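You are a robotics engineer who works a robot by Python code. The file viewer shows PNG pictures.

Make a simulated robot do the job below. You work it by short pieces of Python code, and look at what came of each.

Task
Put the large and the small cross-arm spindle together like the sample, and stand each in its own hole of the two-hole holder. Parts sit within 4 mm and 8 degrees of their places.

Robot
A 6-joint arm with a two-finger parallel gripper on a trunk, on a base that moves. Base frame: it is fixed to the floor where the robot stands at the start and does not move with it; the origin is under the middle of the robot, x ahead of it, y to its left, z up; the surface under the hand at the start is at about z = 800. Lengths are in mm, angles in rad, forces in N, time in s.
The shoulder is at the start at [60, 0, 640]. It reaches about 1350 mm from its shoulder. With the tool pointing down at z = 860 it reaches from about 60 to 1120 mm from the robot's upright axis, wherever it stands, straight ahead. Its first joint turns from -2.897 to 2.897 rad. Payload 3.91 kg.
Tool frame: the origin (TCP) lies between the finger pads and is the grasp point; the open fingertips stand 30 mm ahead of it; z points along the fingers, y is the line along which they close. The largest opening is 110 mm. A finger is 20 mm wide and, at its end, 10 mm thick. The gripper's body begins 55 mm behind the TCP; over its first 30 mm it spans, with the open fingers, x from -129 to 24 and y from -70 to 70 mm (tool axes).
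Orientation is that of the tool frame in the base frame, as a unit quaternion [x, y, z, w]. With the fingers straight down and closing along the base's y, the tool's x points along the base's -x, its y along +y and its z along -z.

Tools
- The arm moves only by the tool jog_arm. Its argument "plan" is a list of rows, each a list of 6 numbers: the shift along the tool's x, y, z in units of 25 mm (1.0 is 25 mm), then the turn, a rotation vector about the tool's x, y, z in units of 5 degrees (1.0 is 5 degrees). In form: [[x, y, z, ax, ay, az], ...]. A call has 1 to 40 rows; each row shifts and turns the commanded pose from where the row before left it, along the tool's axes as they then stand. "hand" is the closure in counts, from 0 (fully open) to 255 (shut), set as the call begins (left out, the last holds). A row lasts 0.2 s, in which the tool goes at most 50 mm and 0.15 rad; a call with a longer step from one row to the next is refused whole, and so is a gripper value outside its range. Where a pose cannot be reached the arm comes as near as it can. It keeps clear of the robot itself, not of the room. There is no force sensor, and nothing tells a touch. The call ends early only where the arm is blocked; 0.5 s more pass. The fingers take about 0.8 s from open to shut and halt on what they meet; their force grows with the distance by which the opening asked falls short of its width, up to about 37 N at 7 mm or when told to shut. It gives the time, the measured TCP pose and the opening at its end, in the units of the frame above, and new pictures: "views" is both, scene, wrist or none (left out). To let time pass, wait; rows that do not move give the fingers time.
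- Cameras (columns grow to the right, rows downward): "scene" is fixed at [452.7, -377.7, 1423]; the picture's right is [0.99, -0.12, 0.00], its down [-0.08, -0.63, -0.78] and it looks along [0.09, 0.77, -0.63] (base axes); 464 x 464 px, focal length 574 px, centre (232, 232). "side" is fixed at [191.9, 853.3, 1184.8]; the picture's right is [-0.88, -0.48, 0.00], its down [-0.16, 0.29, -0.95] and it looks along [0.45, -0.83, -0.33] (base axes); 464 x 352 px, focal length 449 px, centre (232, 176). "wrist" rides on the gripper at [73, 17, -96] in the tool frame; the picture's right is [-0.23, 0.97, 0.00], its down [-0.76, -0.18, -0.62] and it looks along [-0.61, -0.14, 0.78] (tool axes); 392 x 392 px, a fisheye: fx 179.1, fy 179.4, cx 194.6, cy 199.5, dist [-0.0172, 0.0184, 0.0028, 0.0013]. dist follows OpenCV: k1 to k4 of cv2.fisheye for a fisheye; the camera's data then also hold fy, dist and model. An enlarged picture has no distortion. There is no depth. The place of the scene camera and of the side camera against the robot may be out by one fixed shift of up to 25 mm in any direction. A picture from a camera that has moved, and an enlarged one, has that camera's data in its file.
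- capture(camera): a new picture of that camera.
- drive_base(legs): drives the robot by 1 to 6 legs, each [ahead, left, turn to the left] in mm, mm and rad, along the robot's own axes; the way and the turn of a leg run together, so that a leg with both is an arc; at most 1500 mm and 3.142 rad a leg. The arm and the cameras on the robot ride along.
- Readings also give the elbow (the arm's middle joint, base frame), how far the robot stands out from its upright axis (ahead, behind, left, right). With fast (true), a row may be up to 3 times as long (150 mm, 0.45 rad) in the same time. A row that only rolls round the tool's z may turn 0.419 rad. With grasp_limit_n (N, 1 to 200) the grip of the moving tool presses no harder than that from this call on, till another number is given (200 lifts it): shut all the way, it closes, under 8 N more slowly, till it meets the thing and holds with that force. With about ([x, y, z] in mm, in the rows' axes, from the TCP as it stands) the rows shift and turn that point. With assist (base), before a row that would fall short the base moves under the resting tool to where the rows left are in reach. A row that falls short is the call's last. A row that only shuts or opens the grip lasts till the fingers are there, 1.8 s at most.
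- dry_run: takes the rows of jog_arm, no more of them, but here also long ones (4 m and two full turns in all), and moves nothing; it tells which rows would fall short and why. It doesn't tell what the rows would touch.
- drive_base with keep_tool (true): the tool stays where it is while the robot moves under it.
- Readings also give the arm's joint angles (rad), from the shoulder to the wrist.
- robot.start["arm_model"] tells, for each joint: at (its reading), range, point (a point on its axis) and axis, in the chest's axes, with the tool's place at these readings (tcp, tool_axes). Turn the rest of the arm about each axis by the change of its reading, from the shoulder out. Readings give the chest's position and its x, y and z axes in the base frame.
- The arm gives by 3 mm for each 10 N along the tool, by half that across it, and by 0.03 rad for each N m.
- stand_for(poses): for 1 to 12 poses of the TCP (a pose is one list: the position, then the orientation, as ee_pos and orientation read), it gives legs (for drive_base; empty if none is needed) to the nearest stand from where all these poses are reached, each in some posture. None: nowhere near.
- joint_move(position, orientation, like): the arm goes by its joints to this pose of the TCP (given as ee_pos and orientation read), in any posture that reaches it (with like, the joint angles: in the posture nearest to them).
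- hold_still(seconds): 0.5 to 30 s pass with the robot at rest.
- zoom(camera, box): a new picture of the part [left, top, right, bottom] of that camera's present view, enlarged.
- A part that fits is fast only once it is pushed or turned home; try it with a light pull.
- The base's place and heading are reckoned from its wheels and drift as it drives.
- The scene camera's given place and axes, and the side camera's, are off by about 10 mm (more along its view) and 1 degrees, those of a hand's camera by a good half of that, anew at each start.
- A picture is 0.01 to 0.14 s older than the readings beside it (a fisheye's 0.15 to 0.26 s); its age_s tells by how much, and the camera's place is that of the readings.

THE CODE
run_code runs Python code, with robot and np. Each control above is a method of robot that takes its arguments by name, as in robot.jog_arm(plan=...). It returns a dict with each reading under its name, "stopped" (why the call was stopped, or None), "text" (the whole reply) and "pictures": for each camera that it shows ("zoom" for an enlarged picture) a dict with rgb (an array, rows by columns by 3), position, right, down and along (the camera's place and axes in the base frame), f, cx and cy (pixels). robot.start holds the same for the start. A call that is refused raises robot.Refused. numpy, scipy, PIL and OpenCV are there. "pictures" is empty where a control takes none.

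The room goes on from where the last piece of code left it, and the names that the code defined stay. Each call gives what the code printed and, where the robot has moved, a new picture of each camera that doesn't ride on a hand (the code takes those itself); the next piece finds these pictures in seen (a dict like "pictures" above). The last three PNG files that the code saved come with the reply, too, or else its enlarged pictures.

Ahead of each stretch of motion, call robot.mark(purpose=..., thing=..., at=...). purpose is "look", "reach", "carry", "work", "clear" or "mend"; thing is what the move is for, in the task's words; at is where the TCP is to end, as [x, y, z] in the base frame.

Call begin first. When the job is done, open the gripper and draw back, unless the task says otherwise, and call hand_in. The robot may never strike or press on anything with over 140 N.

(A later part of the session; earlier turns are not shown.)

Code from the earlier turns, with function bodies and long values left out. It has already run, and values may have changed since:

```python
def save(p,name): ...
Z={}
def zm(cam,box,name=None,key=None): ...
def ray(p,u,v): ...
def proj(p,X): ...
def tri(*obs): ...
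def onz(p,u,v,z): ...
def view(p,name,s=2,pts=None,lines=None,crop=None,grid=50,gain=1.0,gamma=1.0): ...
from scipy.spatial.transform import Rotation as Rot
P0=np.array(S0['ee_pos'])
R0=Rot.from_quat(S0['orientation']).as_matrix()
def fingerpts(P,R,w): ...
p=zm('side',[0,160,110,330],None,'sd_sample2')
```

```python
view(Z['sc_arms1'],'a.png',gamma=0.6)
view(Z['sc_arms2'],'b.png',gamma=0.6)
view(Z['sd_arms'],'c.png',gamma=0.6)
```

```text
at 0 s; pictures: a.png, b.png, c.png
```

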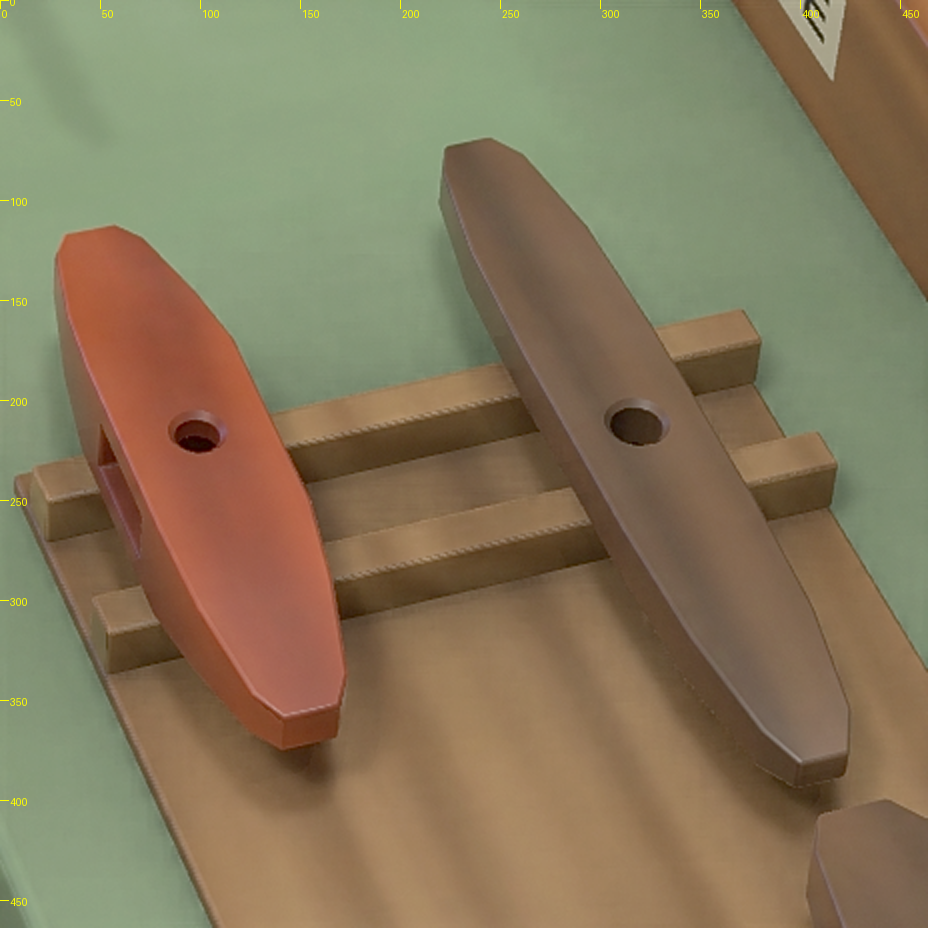

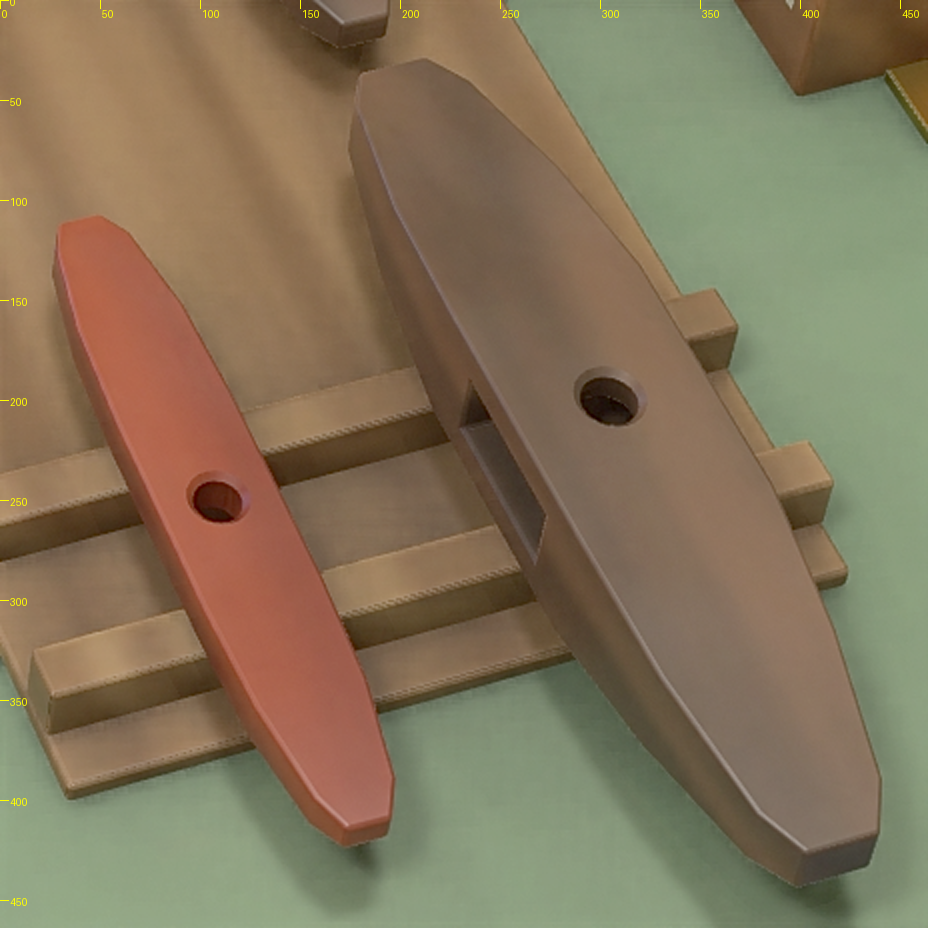

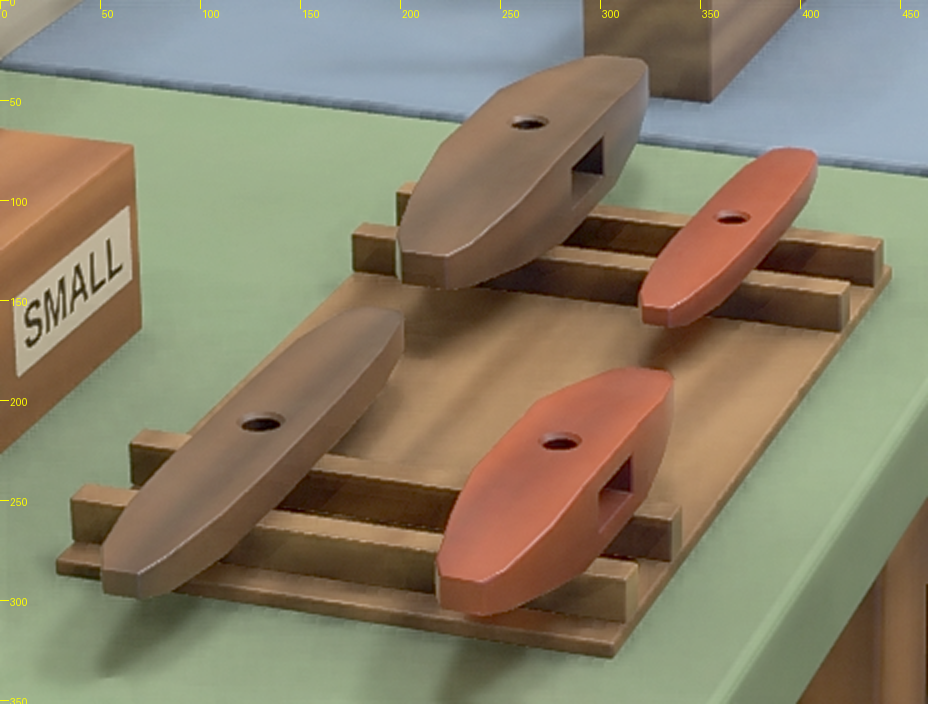

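```python
from scipy.optimize import least_squares
OBS=[]  # (key,name,u,v,sigma_px) in zoom px
def add(key,d,s=2,sig=1.0):
    for n,(u,v) in d.items(): OBS.append((key,n,u/s,v/s,sig))
add('sc_hold',dict(H_Lf=(176,86),H_Lb=(346,52),H_Sf=(604,713),H_Sb=(803,663),Hb_Lf=(158,218),Hb_Sf=(570,850),Hb_Sb=(762,801),holeL=(320,150),holeS=(623.5,572),
  LTL=(177,136),LTR=(275,280),LBR=(268,336),LBL=(170,189),STL=(453,545),STR=(579,732),SBR=(567,789),SBL=(441,599)),sig=0.6)
add('sd_hold',dict(H_Lb=(116,416),H_Lf=(317,446),H_Sb=(604,62),H_Sf=(772,82),Hb_Lb=(137,608),Hb_Lf=(333,641),Hb_Sf=(780,243),holeL=(304,361),holeS=(627,117),
  LTL=(337,490),LTR=(475,376),LBR=(482,449),LBL=(344,568),STL=(664,221),STR=(767,135),SBR=(770,203),SBL=(669,289),screwL=(206,632)),sig=0.6)
add('w0_arms',dict(H_Lf=(698,449),H_Lb=(739,506),Hb_Lf=(708,400),holeL=(664,497),screwL=(741,425),LTL=(693,438),LBL=(694,416),LTR=(601,469),LBR=(607,446),RK=(346,313),RN=(153,413),BK=(203,502)),sig=0.7)
add('sc_arms1',dict(RK=(198,431),BN=(636.5,422),RK_pf=(66,235),RK_pb=(114,225),BN_pf=(445,148),BN_pb=(490,138),RKs_tp=(101,424),RKs_bp=(98,466),RKs_tm=(141,516),RKs_bm=(138,560)),sig=0.7)
add('sc_arms2',dict(RN=(218.5,497),BK=(610.5,396),RN_pf=(59,225),RN_pb=(101,215),BK_pf=(360,73),BK_pb=(426,58),BKs_tp=(470,380),BKs_bp=(459,427),BKs_tm=(546,516),BKs_bm=(535,566)),sig=0.7)
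add('sd_arms',dict(RK=(560.5,441),BN=(262,422),RN=(732.5,217),BK=(529.5,122),RK_pb=(441,577),RK_pf=(482,581),BN_pb=(103,571),BN_pf=(138,574),RN_pb=(642,306),RN_pf=(668,309),BK_pb=(402,251),BK_pf=(445,256),
  RKs_tp=(599,491),RKs_bp=(600,534),RKs_tm=(632,453),RKs_bm=(633,493),BKs_tp=(572,168),BKs_bp=(573,210),BKs_tm=(603,135),BKs_bm=(604,175)),sig=0.7)
add('sc_shaft',dict(Lbase=(152,103),Ltop=(513,849),Sbase=(470,78),Stop=(800,672),SR_pf=(129,402),SR_mf=(268,712)),sig=0.8)
add('sd_shaft',dict(Lbase=(346,669),Ltop=(826,68),Sbase=(76,573),Stop=(536,89),SR_pf=(638,535),SR_mf=(819,287)),sig=0.8)
add('w0_shaft',dict(Lbase=(722,191),Ltop=(65,480),Sbase=(757,391),Stop=(238,600),SR_pf=(472,196),SR_mf=(206,319)),sig=0.8)
add('sc_sample2',dict(Mtip=(422,53),MTR=(322,752),MBR=(318,817),MBL=(225,688),Mb_pf=(222,712),Mb_mf=(320,860),Mt_mf=(331,722),Mt_pf=(231,580),Mhole=(377,508)),sig=0.8)
add('sd_sample2',dict(Mtip=(99,30),MTL=(169,570),MTR=(295,466),MBR=(300,523),MBL=(177,627),screwM=(98,656),Mb_pf=(174,659),Mb_mf=(306,548),Mt_mf=(292,440),Mt_pf=(158,544),Mhole=(155,381)),sig=0.7)
add('w0_sample',dict(MTL=(441,155),MBL=(429,114),MBR=(208,191),screwM=(484,147),Mb_pf=(433,93),Mb_mf=(201,174),Mhole=(378,371)),sig=0.8)
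# known points (tool-fixed): key, world point, u,v, sigma
KN=[]
def addk(key,P,R,lst,s=2,sig=2.0):
    for t,(u,v) in lst: KN.append((key,np.asarray(P)+R@np.array(t,float),u/s,v/s,sig))
def camtype(key): return 'scene' if key.startswith('sc') else 'side' if key.startswith('sd') else 'wrist'
addk('wr_f1',P0,R0,[((10,54.95,30),(206,269)),((-10,54.95,30),(207,451))],sig=3)
addk('wr_f2',P0,R0,[((10,-54.95,30),(496,185)),((-10,-54.95,30),(582,339))],sig=3)
addk('sd_f',P0,R0,[((10,54.95,30),(313,546)),((-10,-54.95,30),(689,406)),((10,-54.95,30),(803,415))],sig=2)
addk('sc_grip0',P0,R0,[((0,-63,30),(130,236))],s=1,sig=2)
CAM={c:np.zeros(6) for c in('scene','side','wrist')}
def camRT(p,c):
    R=np.stack([p['right'],p['down'],p['along']],1); U,_,Vt=np.linalg.svd(R); R=U@Vt
    return R@Rot.from_rotvec(c[3:]).as_matrix(), p['position']+R@c[:3]
def corr(key,c=None):
    p=Z[key]; R,T=camRT(p,CAM[camtype(key)] if c is None else c)
    q=dict(p); q.update(position=T,right=R[:,0],down=R[:,1],along=R[:,2]); return q
SAMEZ=[['Hb_Lf','Hb_Sf','Mb_pf','Mb_mf'],['H_Lf','H_Lb','H_Sf','holeL','holeS'],['LTL','LTR','STL','STR'],['LBL','LBR','SBL','SBR']]
VERT=[('H_Lf','Hb_Lf'),('H_Sf','Hb_Sf'),('Mt_mf','Mb_mf'),('Mt_pf','Mb_pf')]
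PT={}
def ba(verbose=True,posesig=(0.3,0.001)):
    from collections import Counter
    cnt=Counter(o[1] for o in OBS); names=[n for n in cnt if cnt[n]>=2]
    ob=[o for o in OBS if o[1] in names]
    for n in names:
        if n not in PT: PT[n]=tri(*[(corr(k),u,v) for k,m,u,v,s in ob if m==n])[0]
    idx={n:i for i,n in enumerate(names)}
    keys=sorted(set(o[0] for o in ob)|set(o[0] for o in KN))
    cs=['scene','side','wrist']
    def res(x,split=False):
        C={c:x[6*i:6*i+6]*np.array([1,1,1,1e-3,1e-3,1e-3]) for i,c in enumerate(cs)}
        X=x[18:].reshape(-1,3)
        Q={k:corr(k,C[camtype(k)]) for k in keys}
        r1=np.array([(proj(Q[k],X[idx[n]])-(u,v))/s for k,n,u,v,s in ob])
        r2=np.array([(proj(Q[k],W)-(u,v))/s for k,W,u,v,s in KN])
        r3=[C['scene'][:3]/20,C['scene'][3:]/0.017,C['side'][:3]/20,C['side'][3:]/0.017,C['wrist'][:3]/6,C['wrist'][3:]/0.01]
        for g in SAMEZ:
            z=np.array([X[idx[n],2] for n in g if n in idx]); r3.append((z-z.mean())/0.15)
        for a,b in VERT: r3.append((X[idx[a],:2]-X[idx[b],:2])/0.3)
        if split: return r1,r2
        return np.concatenate([r1.ravel(),r2.ravel()]+r3)
    x0=np.concatenate([CAM[c]*np.array([1,1,1,1e3,1e3,1e3]) for c in cs]+[PT[n] for n in names])
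    s=least_squares(res,x0,loss='soft_l1',f_scale=1.5)
    for i,c in enumerate(cs): CAM[c]=s.x[6*i:6*i+6]*np.array([1,1,1,1e-3,1e-3,1e-3])
    for n in names: PT[n]=s.x[18:].reshape(-1,3)[idx[n]]
    r1,r2=res(s.x,True)
    cov=np.linalg.inv(s.jac.T@s.jac); sd=np.sqrt(np.diag(cov))
    if verbose:
        print('rms',np.sqrt((r1**2).mean()),np.sqrt((r2**2).mean()))
        for i,c in enumerate(cs): print(c,s.x[6*i:6*i+6],'sd',sd[6*i:6*i+6])
        for o,r in zip(ob,r1):
            if np.abs(r).max()>2.2: print('  big',o[:2],r*o[4])
        for o,r in zip(KN,r2):
            if np.abs(r).max()>1.5: print('  kn',o[0],r*o[4])
    return {n:sd[18:].reshape(-1,3)[idx[n]] for n in names}
sd=ba()
for n in PT: print(n,PT[n],sd[n])
```

```text
rms 0.5205895286464052 0.4877805885301081
scene [ -2.14  -9.78 -16.92  10.42   1.27  -2.8 ] sd [3.73 2.51 5.87 2.37 3.91 4.09]
side [ 6.28 -9.91 -7.05 -3.13  2.87 -3.1 ] sd [2.23 1.11 3.05 1.8  4.17 3.77]
wrist [ 4.22 -4.25 -5.47 -1.79 -4.11 -1.72] sd [0.67 0.73 0.75 4.01 3.62 3.29]
H_Lf [684.74 328.39 849.3 ] [2.16 1.51 2.15]
H_Lb [730.4  337.01 849.18] [2.42 1.61 2.18]
H_Sf [723.29 116.78 849.28] [2.8  2.58 2.16]
H_Sb [769.2  125.44 849.04] [3.04 2.6  2.27]
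Hb_Lf [684.7  328.59 805.46] [2.21 1.52 2.44]
Hb_Sf [723.31 116.82 805.52] [2.84 2.58 2.45]
holeL [713.63 299.59 849.4 ] [2.36 1.69 2.16]
holeS [740.15 154.42 849.41] [2.79 2.41 2.17]
LTL [685.14 323.34 837.14] [2.18 1.54 2.21]
LTR [695.3  267.72 837.19] [2.32 1.78 2.21]
LBR [695.34 267.21 819.47] [2.36 1.8  2.33]
LBL [685.03 323.32 819.47] [2.22 1.54 2.33]
STL [711.69 178.25 837.07] [2.6  2.24 2.22]
STR [721.77 122.28 837.17] [2.78 2.55 2.22]
SBR [721.99 122.13 819.36] [2.82 2.56 2.34]
SBL [711.47 178.38 819.45] [2.63 2.25 2.33]
screwL [705.23 342.87 808.77] [2.6  1.87 2.6 ]
RK [574.92 184.42 837.73] [1.9  2.05 2.04]
RN [612.82  41.22 827.05] [2.48 2.92 2.19]
BK [666.12  41.61 840.57] [2.7  2.95 2.16]
BN [642.89 187.74 828.08] [2.22 2.1  2.18]
RK_pf [563.04 233.7  831.84] [1.75 1.78 2.06]
RK_pb [570.88 235.39 831.49] [1.78 1.78 2.07]
BN_pf [627.34 252.46 825.88] [2.01 1.75 2.18]
BN_pb [634.77 253.96 825.61] [2.05 1.75 2.19]
RKs_tp [561.86 191.99 833.05] [1.84 2.01 2.06]
RKs_bp [561.69 192.05 823.97] [1.86 2.01 2.12]
RKs_tm [564.89 173.3  832.72] [1.9  2.12 2.07]
RKs_bm [564.78 172.86 823.83] [1.93 2.13 2.13]
RN_pf [601.71  90.95 824.97] [2.29 2.62 2.18]
RN_pb [607.98  91.97 824.93] [2.32 2.61 2.18]
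BK_pf [649.08 106.31 833.58] [2.45 2.56 2.17]
BK_pb [659.34 107.97 833.45] [2.49 2.56 2.18]
BKs_tp [649.64  50.31 835.15] [2.6  2.88 2.17]
BKs_bp [649.41  50.23 824.78] [2.62 2.89 2.24]
BKs_tm [653.98  27.82 834.8 ] [2.69 3.02 2.19]
BKs_bm [653.78  27.24 824.48] [2.71 3.03 2.26]
Lbase [513.41 502.92 822.87] [1.35 0.79 2.17]
Ltop [550.04 304.95 822.45] [1.59 1.39 2.13]
Sbase [569.   505.13 822.26] [1.53 0.92 2.23]
Stop [599.2  340.82 822.  ] [1.74 1.28 2.19]
SR_pf [503.75 437.92 808.77] [1.36 0.82 2.23]
SR_mf [518.68 357.   808.29] [1.45 1.11 2.21]
Mtip [ 689.72  490.62 1012.45] [1.86 1.32 1.3 ]
MTR [671.   452.7  839.25] [2.02 1.3  2.26]
MBR [671.36 453.92 816.97] [2.06 1.25 2.41]
MBL [659.77 517.64 816.26] [2.01 1.26 2.44]
Mb_pf [659.88 520.38 805.55] [1.98 1.26 2.46]
Mb_mf [672.35 451.84 805.42] [2.05 1.24 2.45]
Mt_mf [672.33 451.78 849.04] [2.02 1.25 2.18]
Mt_pf [659.75 520.08 849.22] [1.96 1.27 2.23]
Mhole [689.38 490.31 887.27] [1.99 1.25 2.  ]
MTL [659.43 517.53 838.71] [2.   1.25 2.34]
screwM [680.38 533.27 807.83] [2.25 1.41 2.62]
at 0 s; pictures: none, as the robot has not moved
```

```python
def bench():
    global U,V,AZ
    d=PT['H_Lf']-PT['H_Sf']+PT['LTL']-PT['STR']; d[2]=0; V=d/np.linalg.norm(d); U=np.array([V[1],-V[0],0]); AZ=np.degrees(np.arctan2(U[1],U[0]))
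bench(); print(AZ)
UP=np.array([0,0,1.])
def uv(X,O=np.zeros(3)): X=np.asarray(X)-O; return np.stack([X@U,X@V,X[...,2]+O[2]],-1)
q=corr('sc_arms2')
print('RN outline'); 
for (u,v),z in [((101,215),825),((128,232),825.5),((181,301),826.3),((366,680),826.3),((395,777),825.5),((388,820),825),((346,828),825),((313,793),825.5),((59,225),825),((56,256),825.5),((78,330),826.3)]: print(uv(onz(q,u/2,v/2,z),PT['RN']))
print('BK outline')
for (u,v),z in [((426,58),833.5),((468,80),835.5),((552,160),838),((640,262),840.5),((788,510),840.5),((836,630),838),((881,779),835.5),((878,833),833.5),((806,851),833.5),((760,812),835.5),((360,73),833.5)]: print(uv(onz(q,u/2,v/2,z),PT['BK']))
print('rails row2')
for (u,v) in [(35,651),(52,698),(810,442),(833,482),(714,289),(738,326)]: print(uv(onz(q,u/2,v/2,819.1),PT['RN']))
q=corr('sc_arms1')
print('rails row1')
for (u,v) in [(34,466),(49,503),(93,595),(109,634),(742,310),(761,341),(818,432),(837,466)]: print(uv(onz(q,u/2,v/2,819.1),PT['RK']))
print('RK outline')
for (u,v),z in [((66,235),831.7),((114,225),831.7),((143,239),833.3),((234,338),837.7),((308,490),837.7),((346,676),833.3),((339,706),831.7),((284,716),831.7),((252,693),833.3)]: print(uv(onz(q,u/2,v/2,z),PT['RK']))
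print('BN outline')
for (u,v),z in [((445,148),825.7),((490,138),825.7),((524,155),826.3),((588,227),827.2),((810,601),827.2),((850,708),826.3),((847,752),825.7),((802,762),825.7),((762,727),826.3)]: print(uv(onz(q,u/2,v/2,z),PT['BN']))
p=zm('side',[205,55,300,190],None,'sd_rods'); view(p,'a.png',gamma=0.7)
p=zm('scene',[384,384,464,464],None,'sc_rods'); view(p,'b.png',gamma=0.7)
q=corr('sc_hold'); print('wall',uv(onz(q,441/2,0,805.5)),uv(onz(q,928/2,612/2,805.5)))
for n in ['holeL','holeS','RK','RN','BK','BN','Lbase','Ltop','Sbase','Stop','Mtip','Mhole']: print(n,uv(PT[n]))
```

```text
10.32418903187603
RN outline
[  4.32  50.74 825.  ]
[  6.64  46.42 825.5 ]
[  8.72  32.41 826.3 ]
[  7.4  -31.75 826.3 ]
[  5.11 -45.73 825.5 ]
[  1.71 -50.95 825.  ]
[ -4.01 -50.42 825.  ]
[ -6.14 -44.75 825.5 ]
[ -2.17  50.84 825.  ]
[ -4.9   45.48 825.5 ]
[ -7.19  32.02 826.3 ]
BK outline
[  5.26  66.49 833.5 ]
[  8.35  59.49 835.5 ]
[ 12.14  40.88 838.  ]
[ 14.5   19.29 840.5 ]
[ 14.33 -23.46 840.5 ]
[ 12.54 -40.54 838.  ]
[  8.36 -60.7  835.5 ]
[  5.07 -66.5  833.5 ]
[ -5.   -66.11 833.5 ]
[ -8.84 -60.43 835.5 ]
[ -5.2   66.74 833.5 ]
rails row2
[-30.55 -10.38 819.1 ]
[-31.14 -17.8  819.1 ]
[ 86.09 -10.73 819.1 ]
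[ 85.88 -17.63 819.1 ]
[ 85.79  16.9  819.1 ]
[ 85.97  10.05 819.1 ]
rails row1
[-19.22  17.03 819.1 ]
[-19.51   9.17 819.1 ]
[-19.26 -10.18 819.1 ]
[-19.53 -18.07 819.1 ]
[ 97.3   16.27 819.1 ]
[ 97.3    9.19 819.1 ]
[ 97.48 -11.16 819.1 ]
[ 97.21 -18.48 819.1 ]
RK outline
[ -2.85  50.72 831.7 ]
[  5.01  50.64 831.7 ]
[  7.67  44.86 833.3 ]
[ 11.94  16.6  837.7 ]
[ 11.44 -15.77 837.7 ]
[  5.42 -47.23 833.3 ]
[  3.04 -50.87 831.7 ]
[ -5.08 -50.32 831.7 ]
[ -8.49 -46.29 833.3 ]
BN outline
[ -3.8   66.53 825.7 ]
[  3.96  66.6  825.7 ]
[  7.35  60.78 826.3 ]
[ 10.16  41.82 827.2 ]
[ 10.24 -39.74 827.2 ]
[  7.48 -59.37 826.3 ]
[  3.84 -66.25 825.7 ]
[ -3.06 -66.06 825.7 ]
[ -6.07 -58.93 826.3 ]
wall [844.05 262.23 805.5 ] [844.38  23.51 805.5 ]
holeL [755.77 166.85 849.4 ]
holeS [755.84  19.28 849.41]
RK [598.66  78.4  837.73]
RN [610.28 -69.27 827.05]
BK [662.8  -78.44 840.57]
BN [666.13  69.49 828.08]
Lbase [595.23 402.77 822.87]
Ltop [595.78 201.44 822.45]
Sbase [650.32 394.98 822.26]
Stop [650.58 227.92 822.  ]
Mtip [ 766.48  359.07 1012.45]
Mhole [766.09 358.83 887.27]
at 0 s; pictures: a.png, b.png
```

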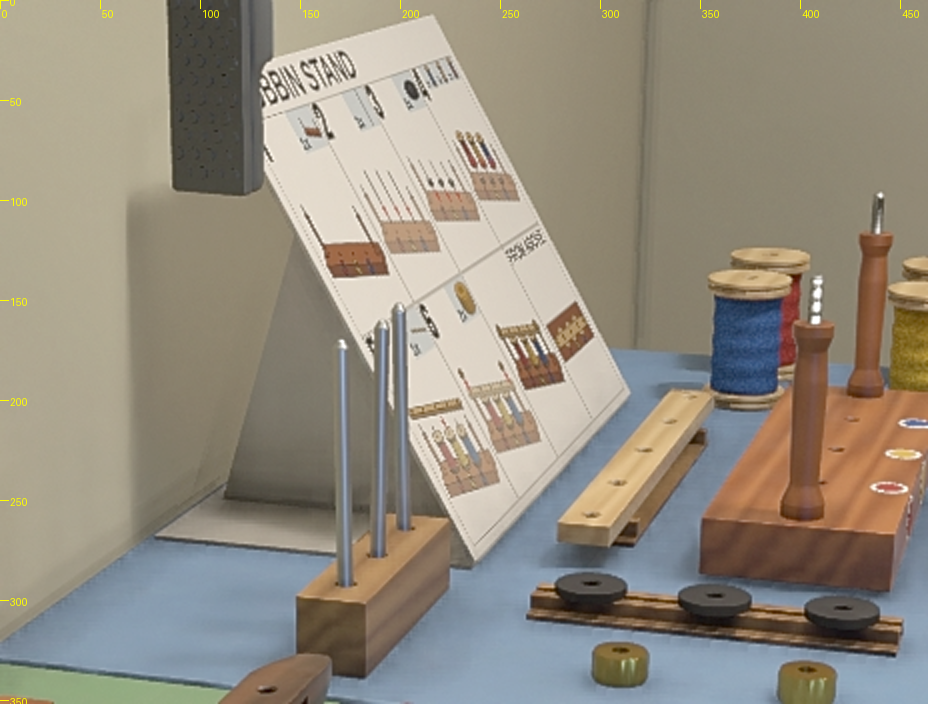

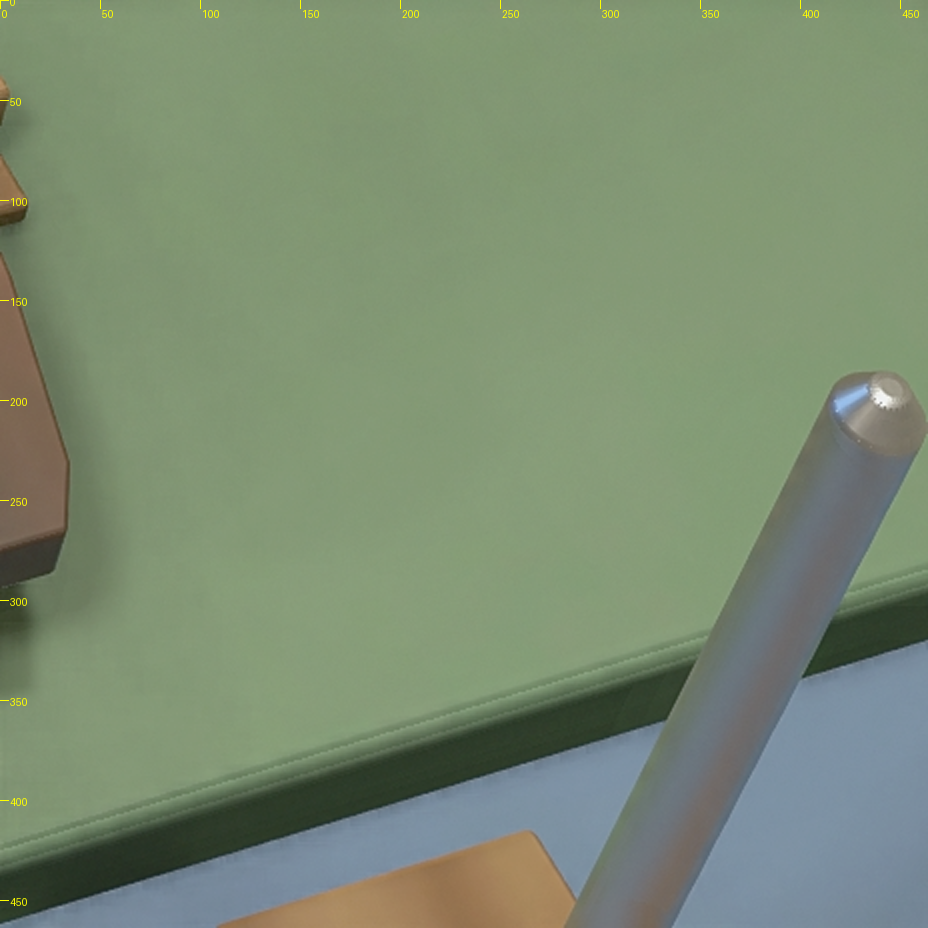

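```python
add('sc_rods',dict(rod=(888,390)),sig=1.0); add('sd_rods',dict(rod=(342,341)),sig=1.0)
X,e=tri((corr('sc_rods'),444,195),(corr('sd_rods'),171,170.5)); print('rod',X,e,uv(X))
def Rtool(xaz,tilt=0.):
    # xaz: azimuth (deg) of the tool x's level part; tilt>0: fingers point toward +x side (camera above), hand leans away
    a=np.radians(xaz); t=np.radians(tilt); h=np.array([np.cos(a),np.sin(a),0])
    x=h*np.cos(t)+UP*np.sin(t); z=h*np.sin(t)-UP*np.cos(t); return np.stack([x,np.cross(z,x),z],1)
CMD=[P0.copy(),R0.copy()]
from scipy.interpolate import CubicSpline
from scipy.spatial.transform import RotationSpline
def path(wps,step=40,rot=0.13,blend=0.,start=None,ease=True,minrows=1):
    # wps: list of (P,R). piecewise straight, corners rounded by smoothing over `blend` mm; eased in and out
    P,R=start if start is not None else CMD
    Ps=[np.array(P,float)]+[np.array(w[0],float) for w in wps]; Rs=[R]+[w[1] for w in wps]
    dp=[];dr=[]
    for i in range(len(wps)):
        w=Rot.from_matrix(Rs[i].T@Rs[i+1]).as_rotvec()
        L=max(np.linalg.norm(Ps[i+1]-Ps[i]),np.linalg.norm(w)*step/rot); n=max(2,int(np.ceil(L/0.5)))
        for k in range(n):
            dp.append(Ps[i]+(Ps[i+1]-Ps[i])*k/n); dr.append(Rot.from_matrix(Rs[i]@Rot.from_rotvec(w*k/n).as_matrix()).as_quat())
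    dp.append(Ps[-1]); dr.append(Rot.from_matrix(Rs[-1]).as_quat()); dp=np.array(dp); dr=np.array(dr)
    for i in range(1,len(dr)):
        if dr[i]@dr[i-1]<0: dr[i]*=-1
    if blend>0:
        m=int(blend/0.5); A=np.hstack([dp,dr]); A=np.vstack([np.repeat(A[:1],2*m,0),A,np.repeat(A[-1:],2*m,0)])
        k=np.ones(2*m+1)/(2*m+1); A=np.stack([np.convolve(A[:,j],k,'valid') for j in range(7)],1); dp=A[:,:3]; dr=A[:,3:]/np.linalg.norm(A[:,3:],axis=1)[:,None]
    rr=Rot.from_quat(dr)
    ds=np.maximum(np.linalg.norm(np.diff(dp,axis=0),axis=1)/step,(rr[:-1].inv()*rr[1:]).magnitude()/rot)+1e-9
    s=np.concatenate([[0],np.cumsum(ds)]); T=s[-1]
    n=max(minrows,int(np.ceil(T)))
    if ease:
        while True:
            v=np.minimum(1,np.minimum(np.arange(1,n+1),np.arange(n,0,-1))/3.0)
            if v.sum()>=T: break
            n+=1
    else: v=np.ones(n)
    ss=np.cumsum(v)/v.sum()*T
    A=np.hstack([dp,dr]); B=np.stack([np.interp(ss,s,A[:,j]) for j in range(7)],1)
    out=[(b[:3],Rot.from_quat(b[3:]).as_matrix()) for b in B]; out[-1]=(Ps[-1],Rs[-1]); return out
def rows(poses,start=None):
    P,R=start if start is not None else CMD; out=[]
    for Pn,Rn in poses:
        out.append([float(x) for x in np.concatenate([R.T@(Pn-P)/25,Rot.from_matrix(R.T@Rn).as_rotvec()/np.radians(5)])]); P,R=Pn,Rn
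    return out
def counts(w): return int(round(255*(1-w/110.)))
LAST={}
def run(poses,width=None,**kw):
    if width is not None: kw['hand']=counts(width)
    r=robot.jog_arm(plan=rows(poses),**kw); LAST.clear(); LAST.update(r)
    CMD[0],CMD[1]=np.array(poses[-1][0]),poses[-1][1]
    P,R=meas(); print('rows',len(poses),'stopped',r['stopped'],'t',r['time_s'],'P',P,'dP',P-CMD[0],'dR mrad',1e3*Rot.from_matrix(R@CMD[1].T).as_rotvec(),'w',r['width'],'q',r['joint angles'])
    return r
def meas(): return np.array(LAST['ee_pos']),Rot.from_quat(LAST['orientation']).as_matrix()
Rpick=Rtool(AZ-90)
pre=PT['RN']-31*V; pre[2]=915
full=path([(pre+UP*40,Rpick),(pre,Rpick)],blend=30)
print(len(full)); 
for P,R in full: print(P,np.degrees(np.arctan2(R[1,0],R[0,0])).round(1))
print(robot.dry_run(plan=rows(full))['text'])
```

```text
rod [704.63 -95.28 962.8 ] [0.2, 0.2] [ 676.15 -220.02  962.8 ]
17
[ 472.22  443.37 1140.33] -177.6
[ 479.27  422.52 1131.4 ] -172.9
[ 489.84  391.23 1118.  ] -165.8
[ 500.4   359.95 1104.6 ] -158.7
[ 510.97  328.66 1091.19] -151.7
[ 521.54  297.38 1077.79] -144.6
[ 532.11  266.09 1064.39] -137.5
[ 542.68  234.81 1050.99] -130.4
[ 553.24  203.52 1037.59] -123.3
[ 563.81  172.24 1024.19] -116.2
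[ 574.38  140.95 1010.79] -109.2
[584.95 109.67 997.38] -102.1
[595.52  78.38 983.98] -95.0
[606.08  47.1  970.58] -87.9
[615.97  17.84 951.51] -81.3
[618.37  10.72 927.68] -79.7
[618.37  10.72 915.  ] -79.7
every row is in reach
at 0 s; pictures: scene, side
```

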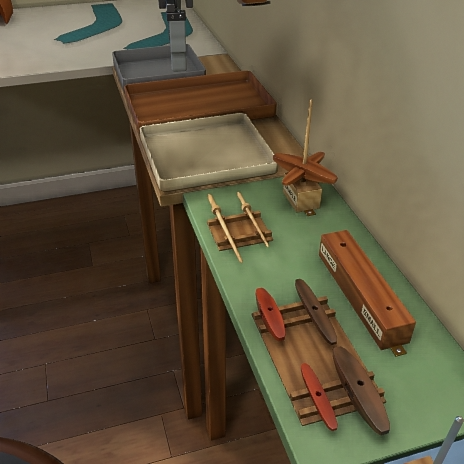

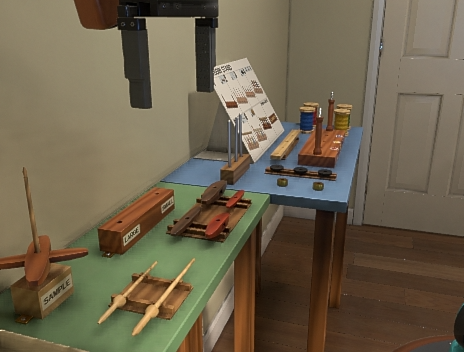

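```python
g=PT['RN']-31*V; g[2]=847
robot.mark(purpose='reach',thing='thin arm of the small spindle',at=[float(x) for x in g])
mid=full[8]
r=run(path([mid]),width=38)
POSE={'1':meas()+(r['width'],)}
p=robot.capture(camera='wrist')['pictures']['wrist']; view(p,'a.png')
```

```text
rows 10 stopped None t 3.2 P [ 554.1  201.2 1037.9] dP [ 0.86 -2.32  0.31] dR mrad [-0.45 -1.34  3.56] w 37.8 q [-0.389, -0.11, 0.0, 1.744, -0.003, 1.504, -0.602]
at 3 s; pictures: scene, side, a.png
```

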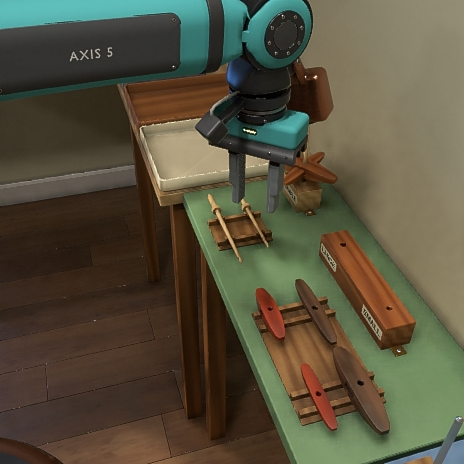

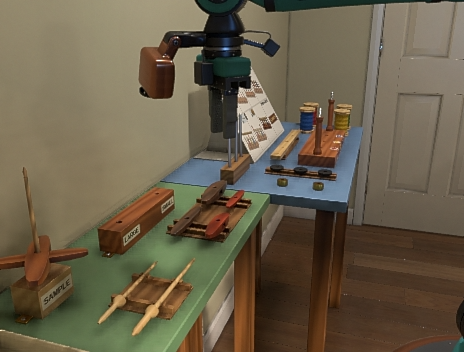

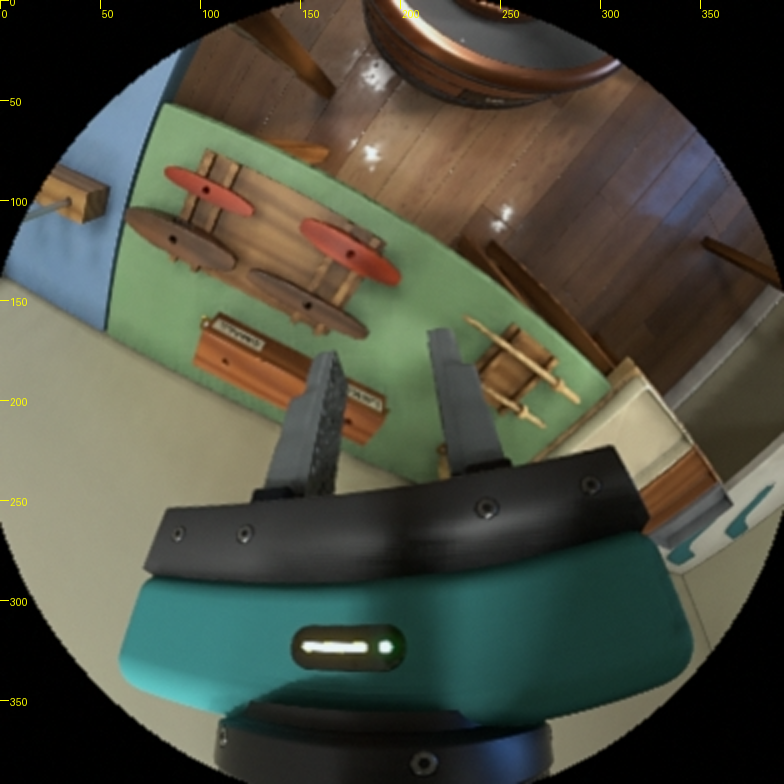

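```python
def cp(key,names): q=corr(key); return [proj(q,PT[n]) for n in names]
p=zm('wrist',[58,68,138,148],None,'w1_row2'); view(p,'a.png',gamma=0.8,pts=cp('w1_row2',['RN','BK']))
p=zm('wrist',[122,95,207,180],None,'w1_row1'); view(p,'b.png',gamma=0.8,pts=cp('w1_row1',['RK','BN']))
p=zm('wrist',[92,140,197,230],None,'w1_hold'); view(p,'c.png',gamma=0.8,pts=cp('w1_hold',['holeL','holeS']))
```

```text
at 3 s; pictures: a.png, b.png, c.png
```

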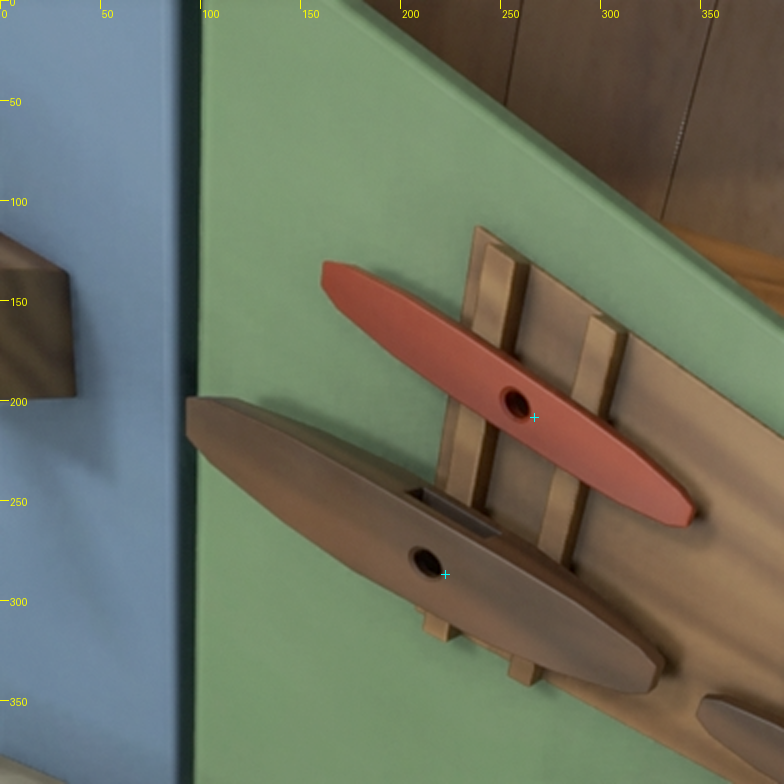

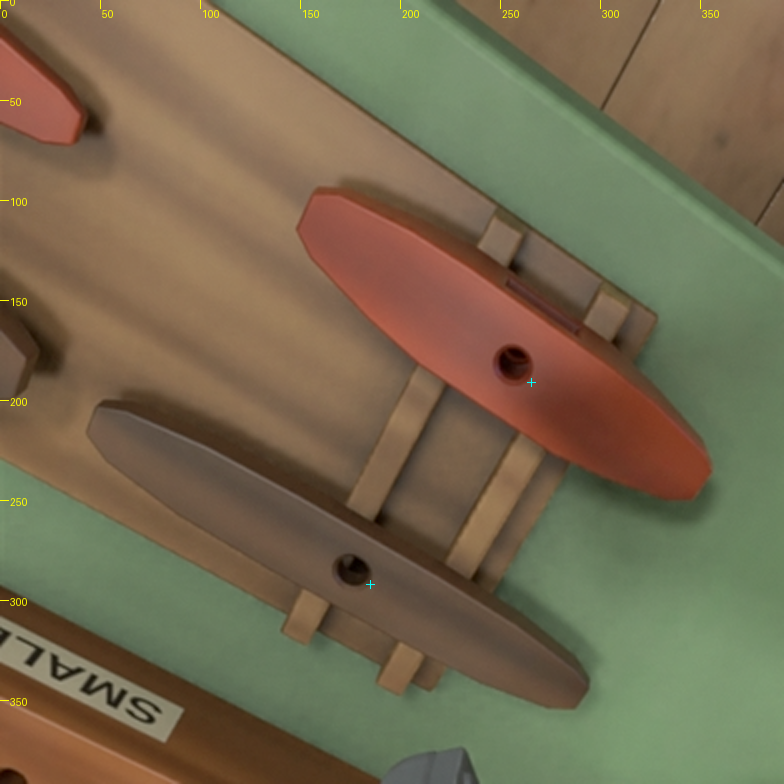

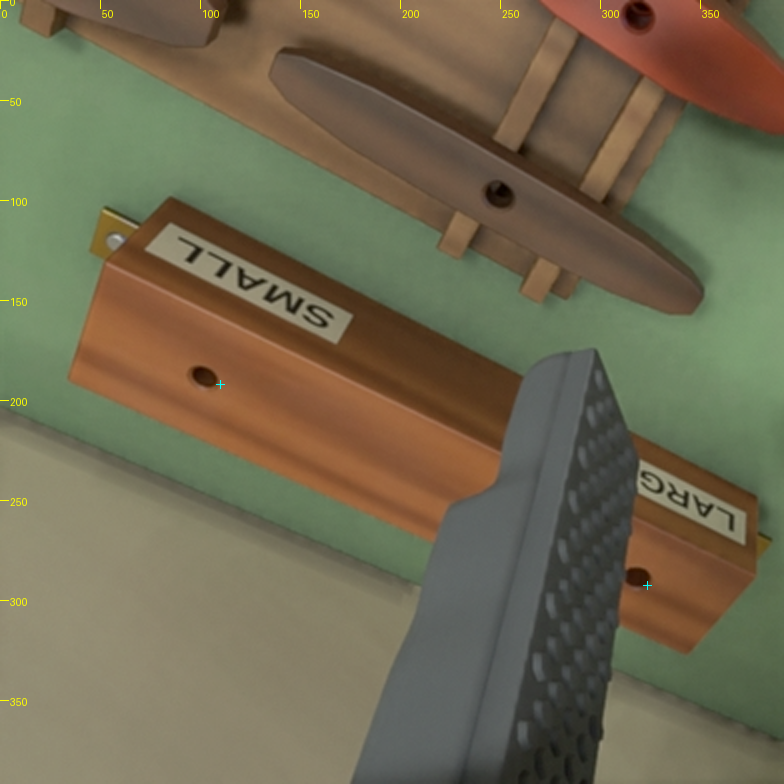

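```python
P1,R1,w1=POSE['1']
def fpts(P,R,w): return np.array([P+R@np.array([x,s*w/2,30]) for s in(1,-1) for x in(10,-10)])
p=zm('wrist',[208,145,298,225],None,'w1_shaft'); view(p,'a.png',gamma=0.8,pts=proj(corr('w1_shaft'),fpts(P1,R1,w1)))
p=zm('scene',[215,140,295,220],None,'sc_g1'); view(p,'b.png',gamma=0.6,pts=proj(corr('sc_g1'),fpts(P1,R1,w1)))
p=zm('side',[185,85,265,145],None,'sd_g1'); view(p,'c.png',gamma=0.6,pts=proj(corr('sd_g1'),fpts(P1,R1,w1)))
```

```text
at 3 s; pictures: a.png, b.png, c.png
```

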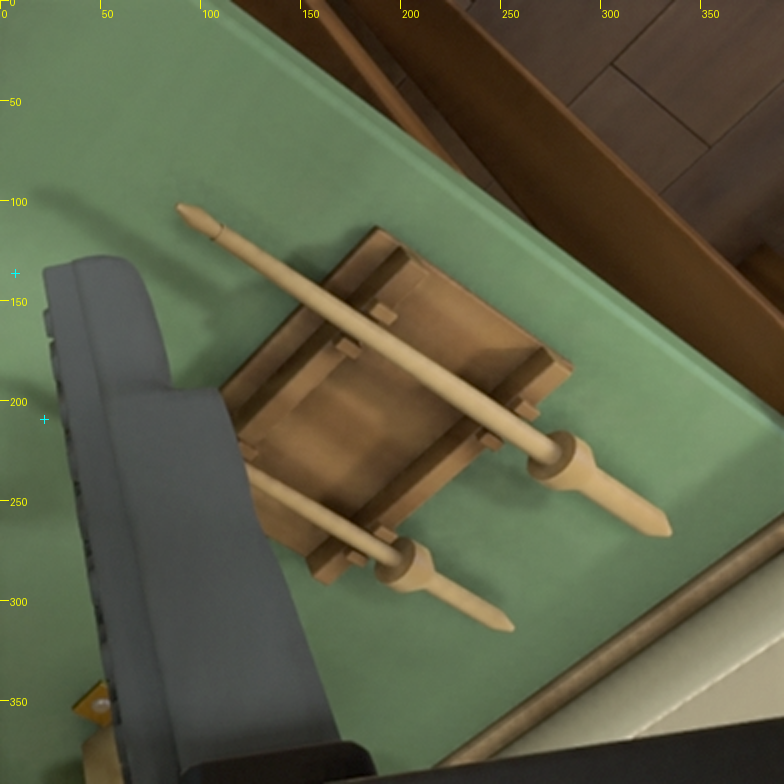

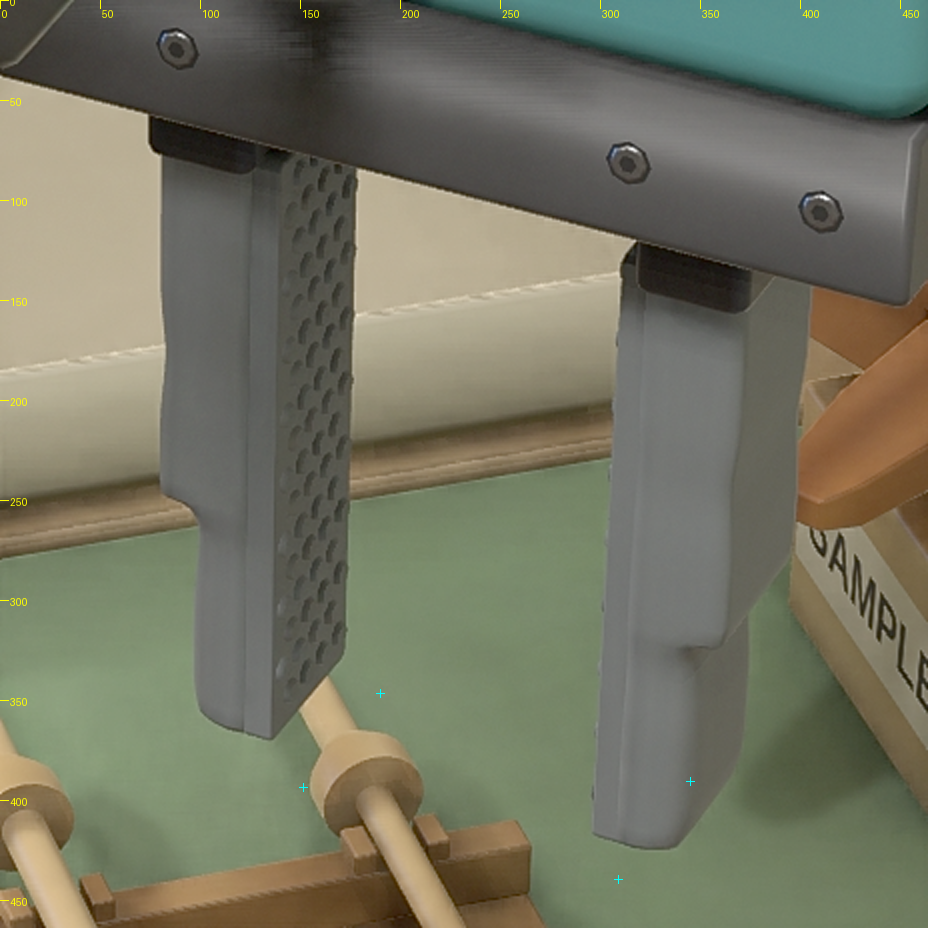

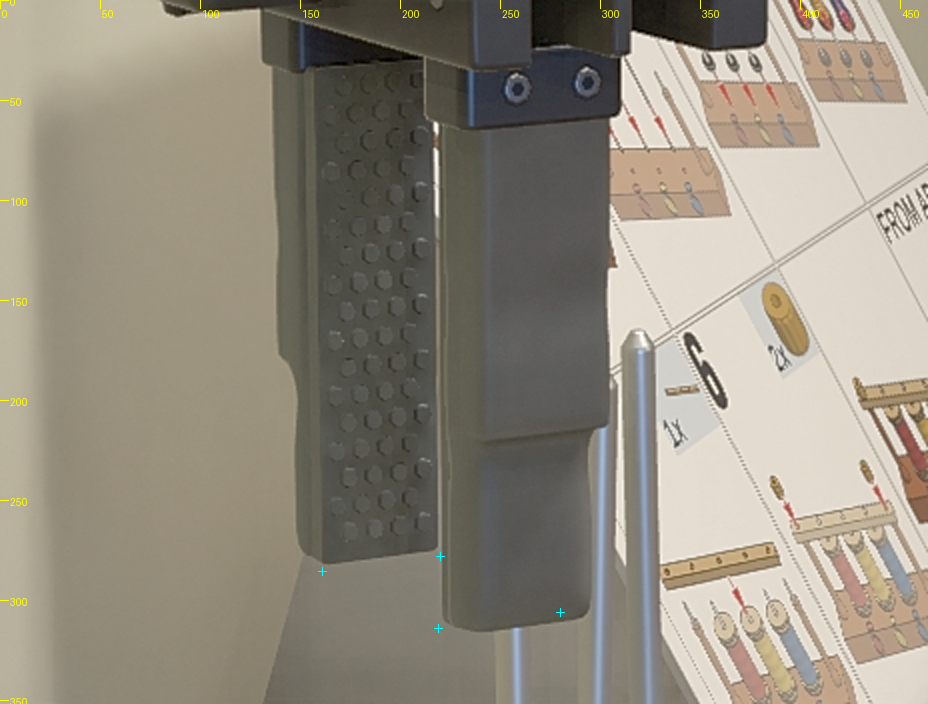

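```python
p=zm('scene',[185,50,345,210],None,'sc_b1'); view(p,'a.png',gamma=0.6)
p=zm('side',[130,0,290,122],None,'sd_b1'); view(p,'b.png',gamma=0.6)
p=zm('wrist',[150,150,235,235],None,'w1_f'); view(p,'c.png',gamma=0.7)
```

```text
at 3 s; pictures: a.png, b.png, c.png
```

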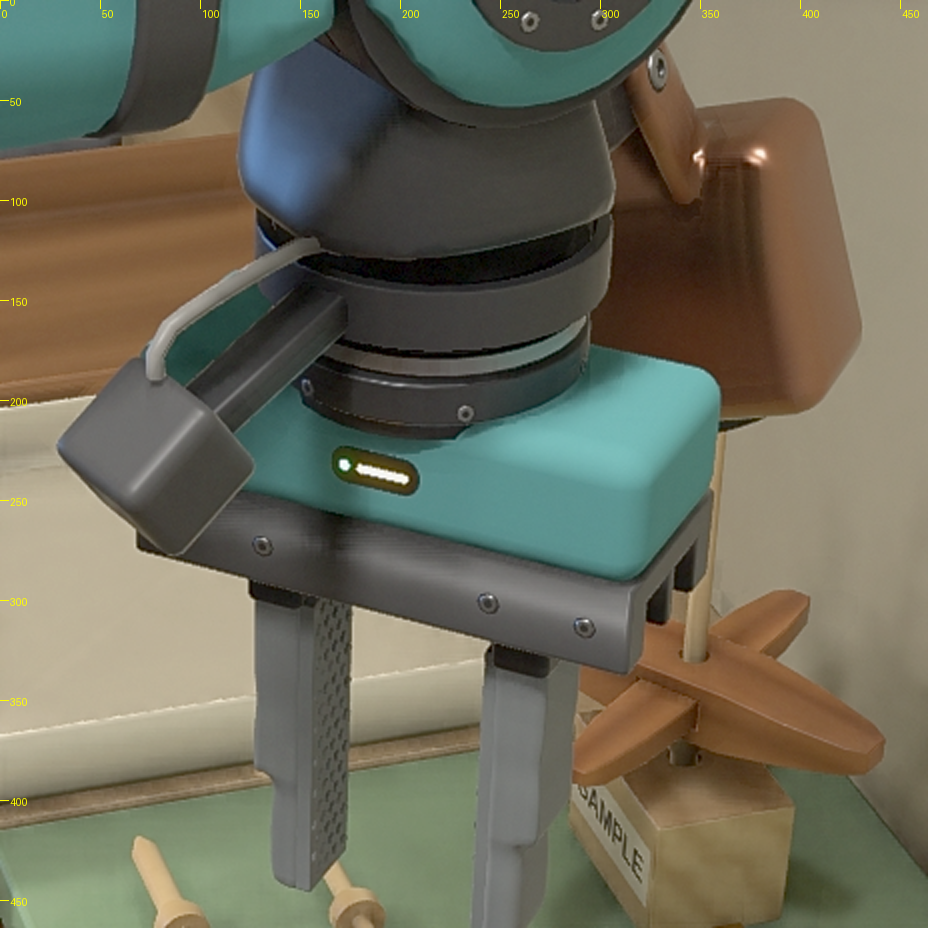

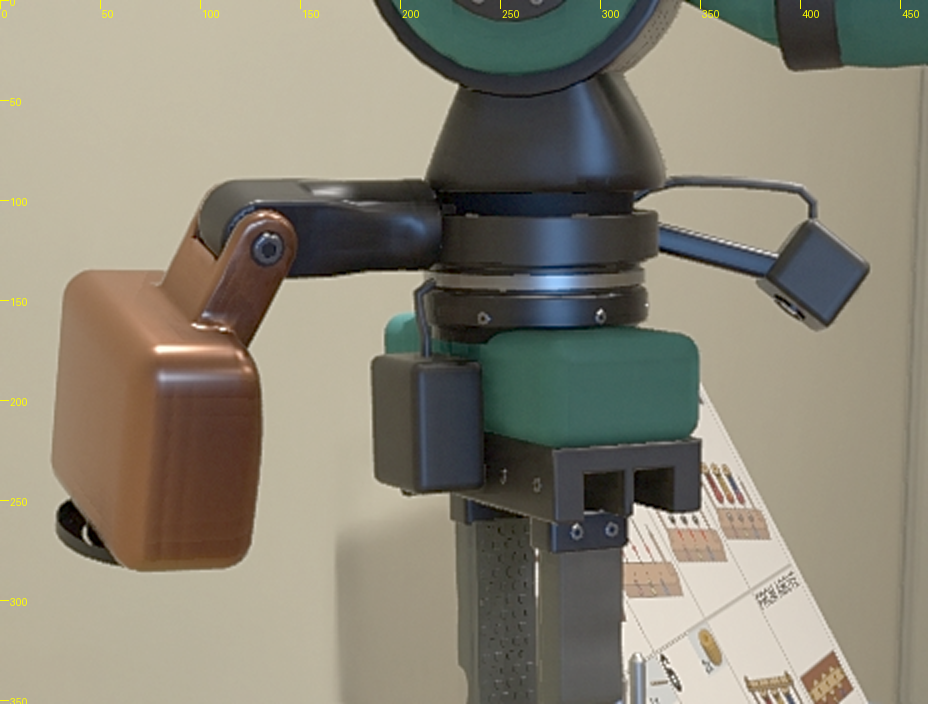

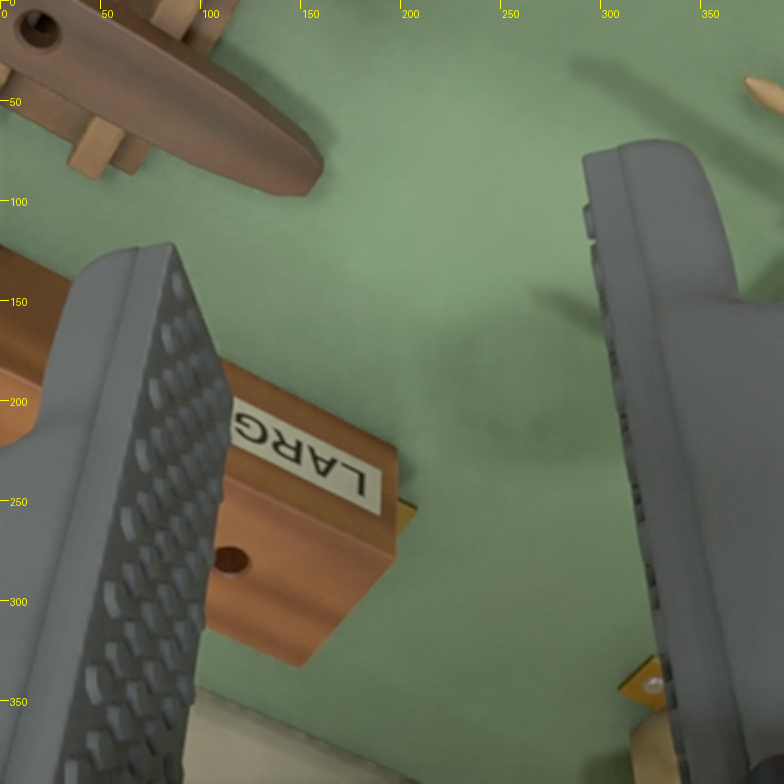

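```python
add('w1_row2',dict(RN=(515,404),BK=(425,562),BKs_tm=(405,491),BKs_tp=(487,538),BKs_bp=(503,533)),sig=0.7)
add('w1_row1',dict(RK=(512.5,363),BN=(352,569.5)),sig=0.6)
add('w1_hold',dict(holeS=(203,378),H_Sf=(107,260),H_Sb=(68,379),Hb_Sf=(171,197),STR=(145,248),SBR=(170,223),STL=(338,345),SBL=(353,315)),sig=0.7)
add('w1_f',dict(holeL=(230,561),H_Lf=(396,555),H_Lb=(302,668),Hb_Lf=(398,449),LTL=(381,516),LBL=(381,470),BN=(38,29)),sig=0.7)
add('w1_shaft',dict(Ltop=(179,206),Lbase=(670,532),Sbase=(513,628),SR_mf=(377,227)),sig=0.8)
# finger corner observations: key,pose,sx,sy,u,v,sig
FO=[]
def addf(key,pose,lst,sig=1.2,s=2):
    for (sx,sy),(u,v) in lst: FO.append((key,pose,sx,sy,u/s,v/s,sig))
POSE['0']=(P0,R0,109.9)
addf('wr_f1','0',[((1,1),(206,270)),((-1,1),(207,450))],1.5)
addf('wr_f2','0',[((1,-1),(496,186)),((-1,-1),(581,338))],1.5)
addf('sd_f','0',[((1,1),(313,546)),((-1,-1),(689,406)),((1,-1),(803,415))],1.2)
addf('w1_f','1',[((1,-1),(174,242)),((-1,-1),(234,393)),((1,1),(582,155))],1.2)
addf('sc_g1','1',[((1,1),(272,740)),((-1,1),(345,653)),((1,-1),(592,833))],1.0)
addf('sd_g1','1',[((-1,-1),(323,564)),((1,-1),(438,551)),((-1,1),(443,626))],1.0)
KEYPOSE={k:'0' for k in Z if k.startswith(('w0','wr'))}
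KEYPOSE.update({k:'1' for k in Z if k.startswith('w1')})
# nominal mount from the readings
def mount(key):
    P,R,w=POSE[KEYPOSE[key]]; Rc,T=camRT(Z[key],np.zeros(6)); return R.T@Rc,R.T@(T-P)
for k in ['w0_arms','w1_f']: 
    Rm,tm=mount(k); print(Rm.round(4),tm)
```

```text
[[-0.23 -0.76 -0.61]
 [ 0.97 -0.18 -0.14]
 [-0.   -0.62  0.78]] [ 73.19  14.61 -96.08]
[[-0.23 -0.76 -0.61]
 [ 0.97 -0.18 -0.14]
 [ 0.   -0.62  0.78]] [ 73.84  17.5  -97.46]
at 3 s; pictures: none, as the robot has not moved
```

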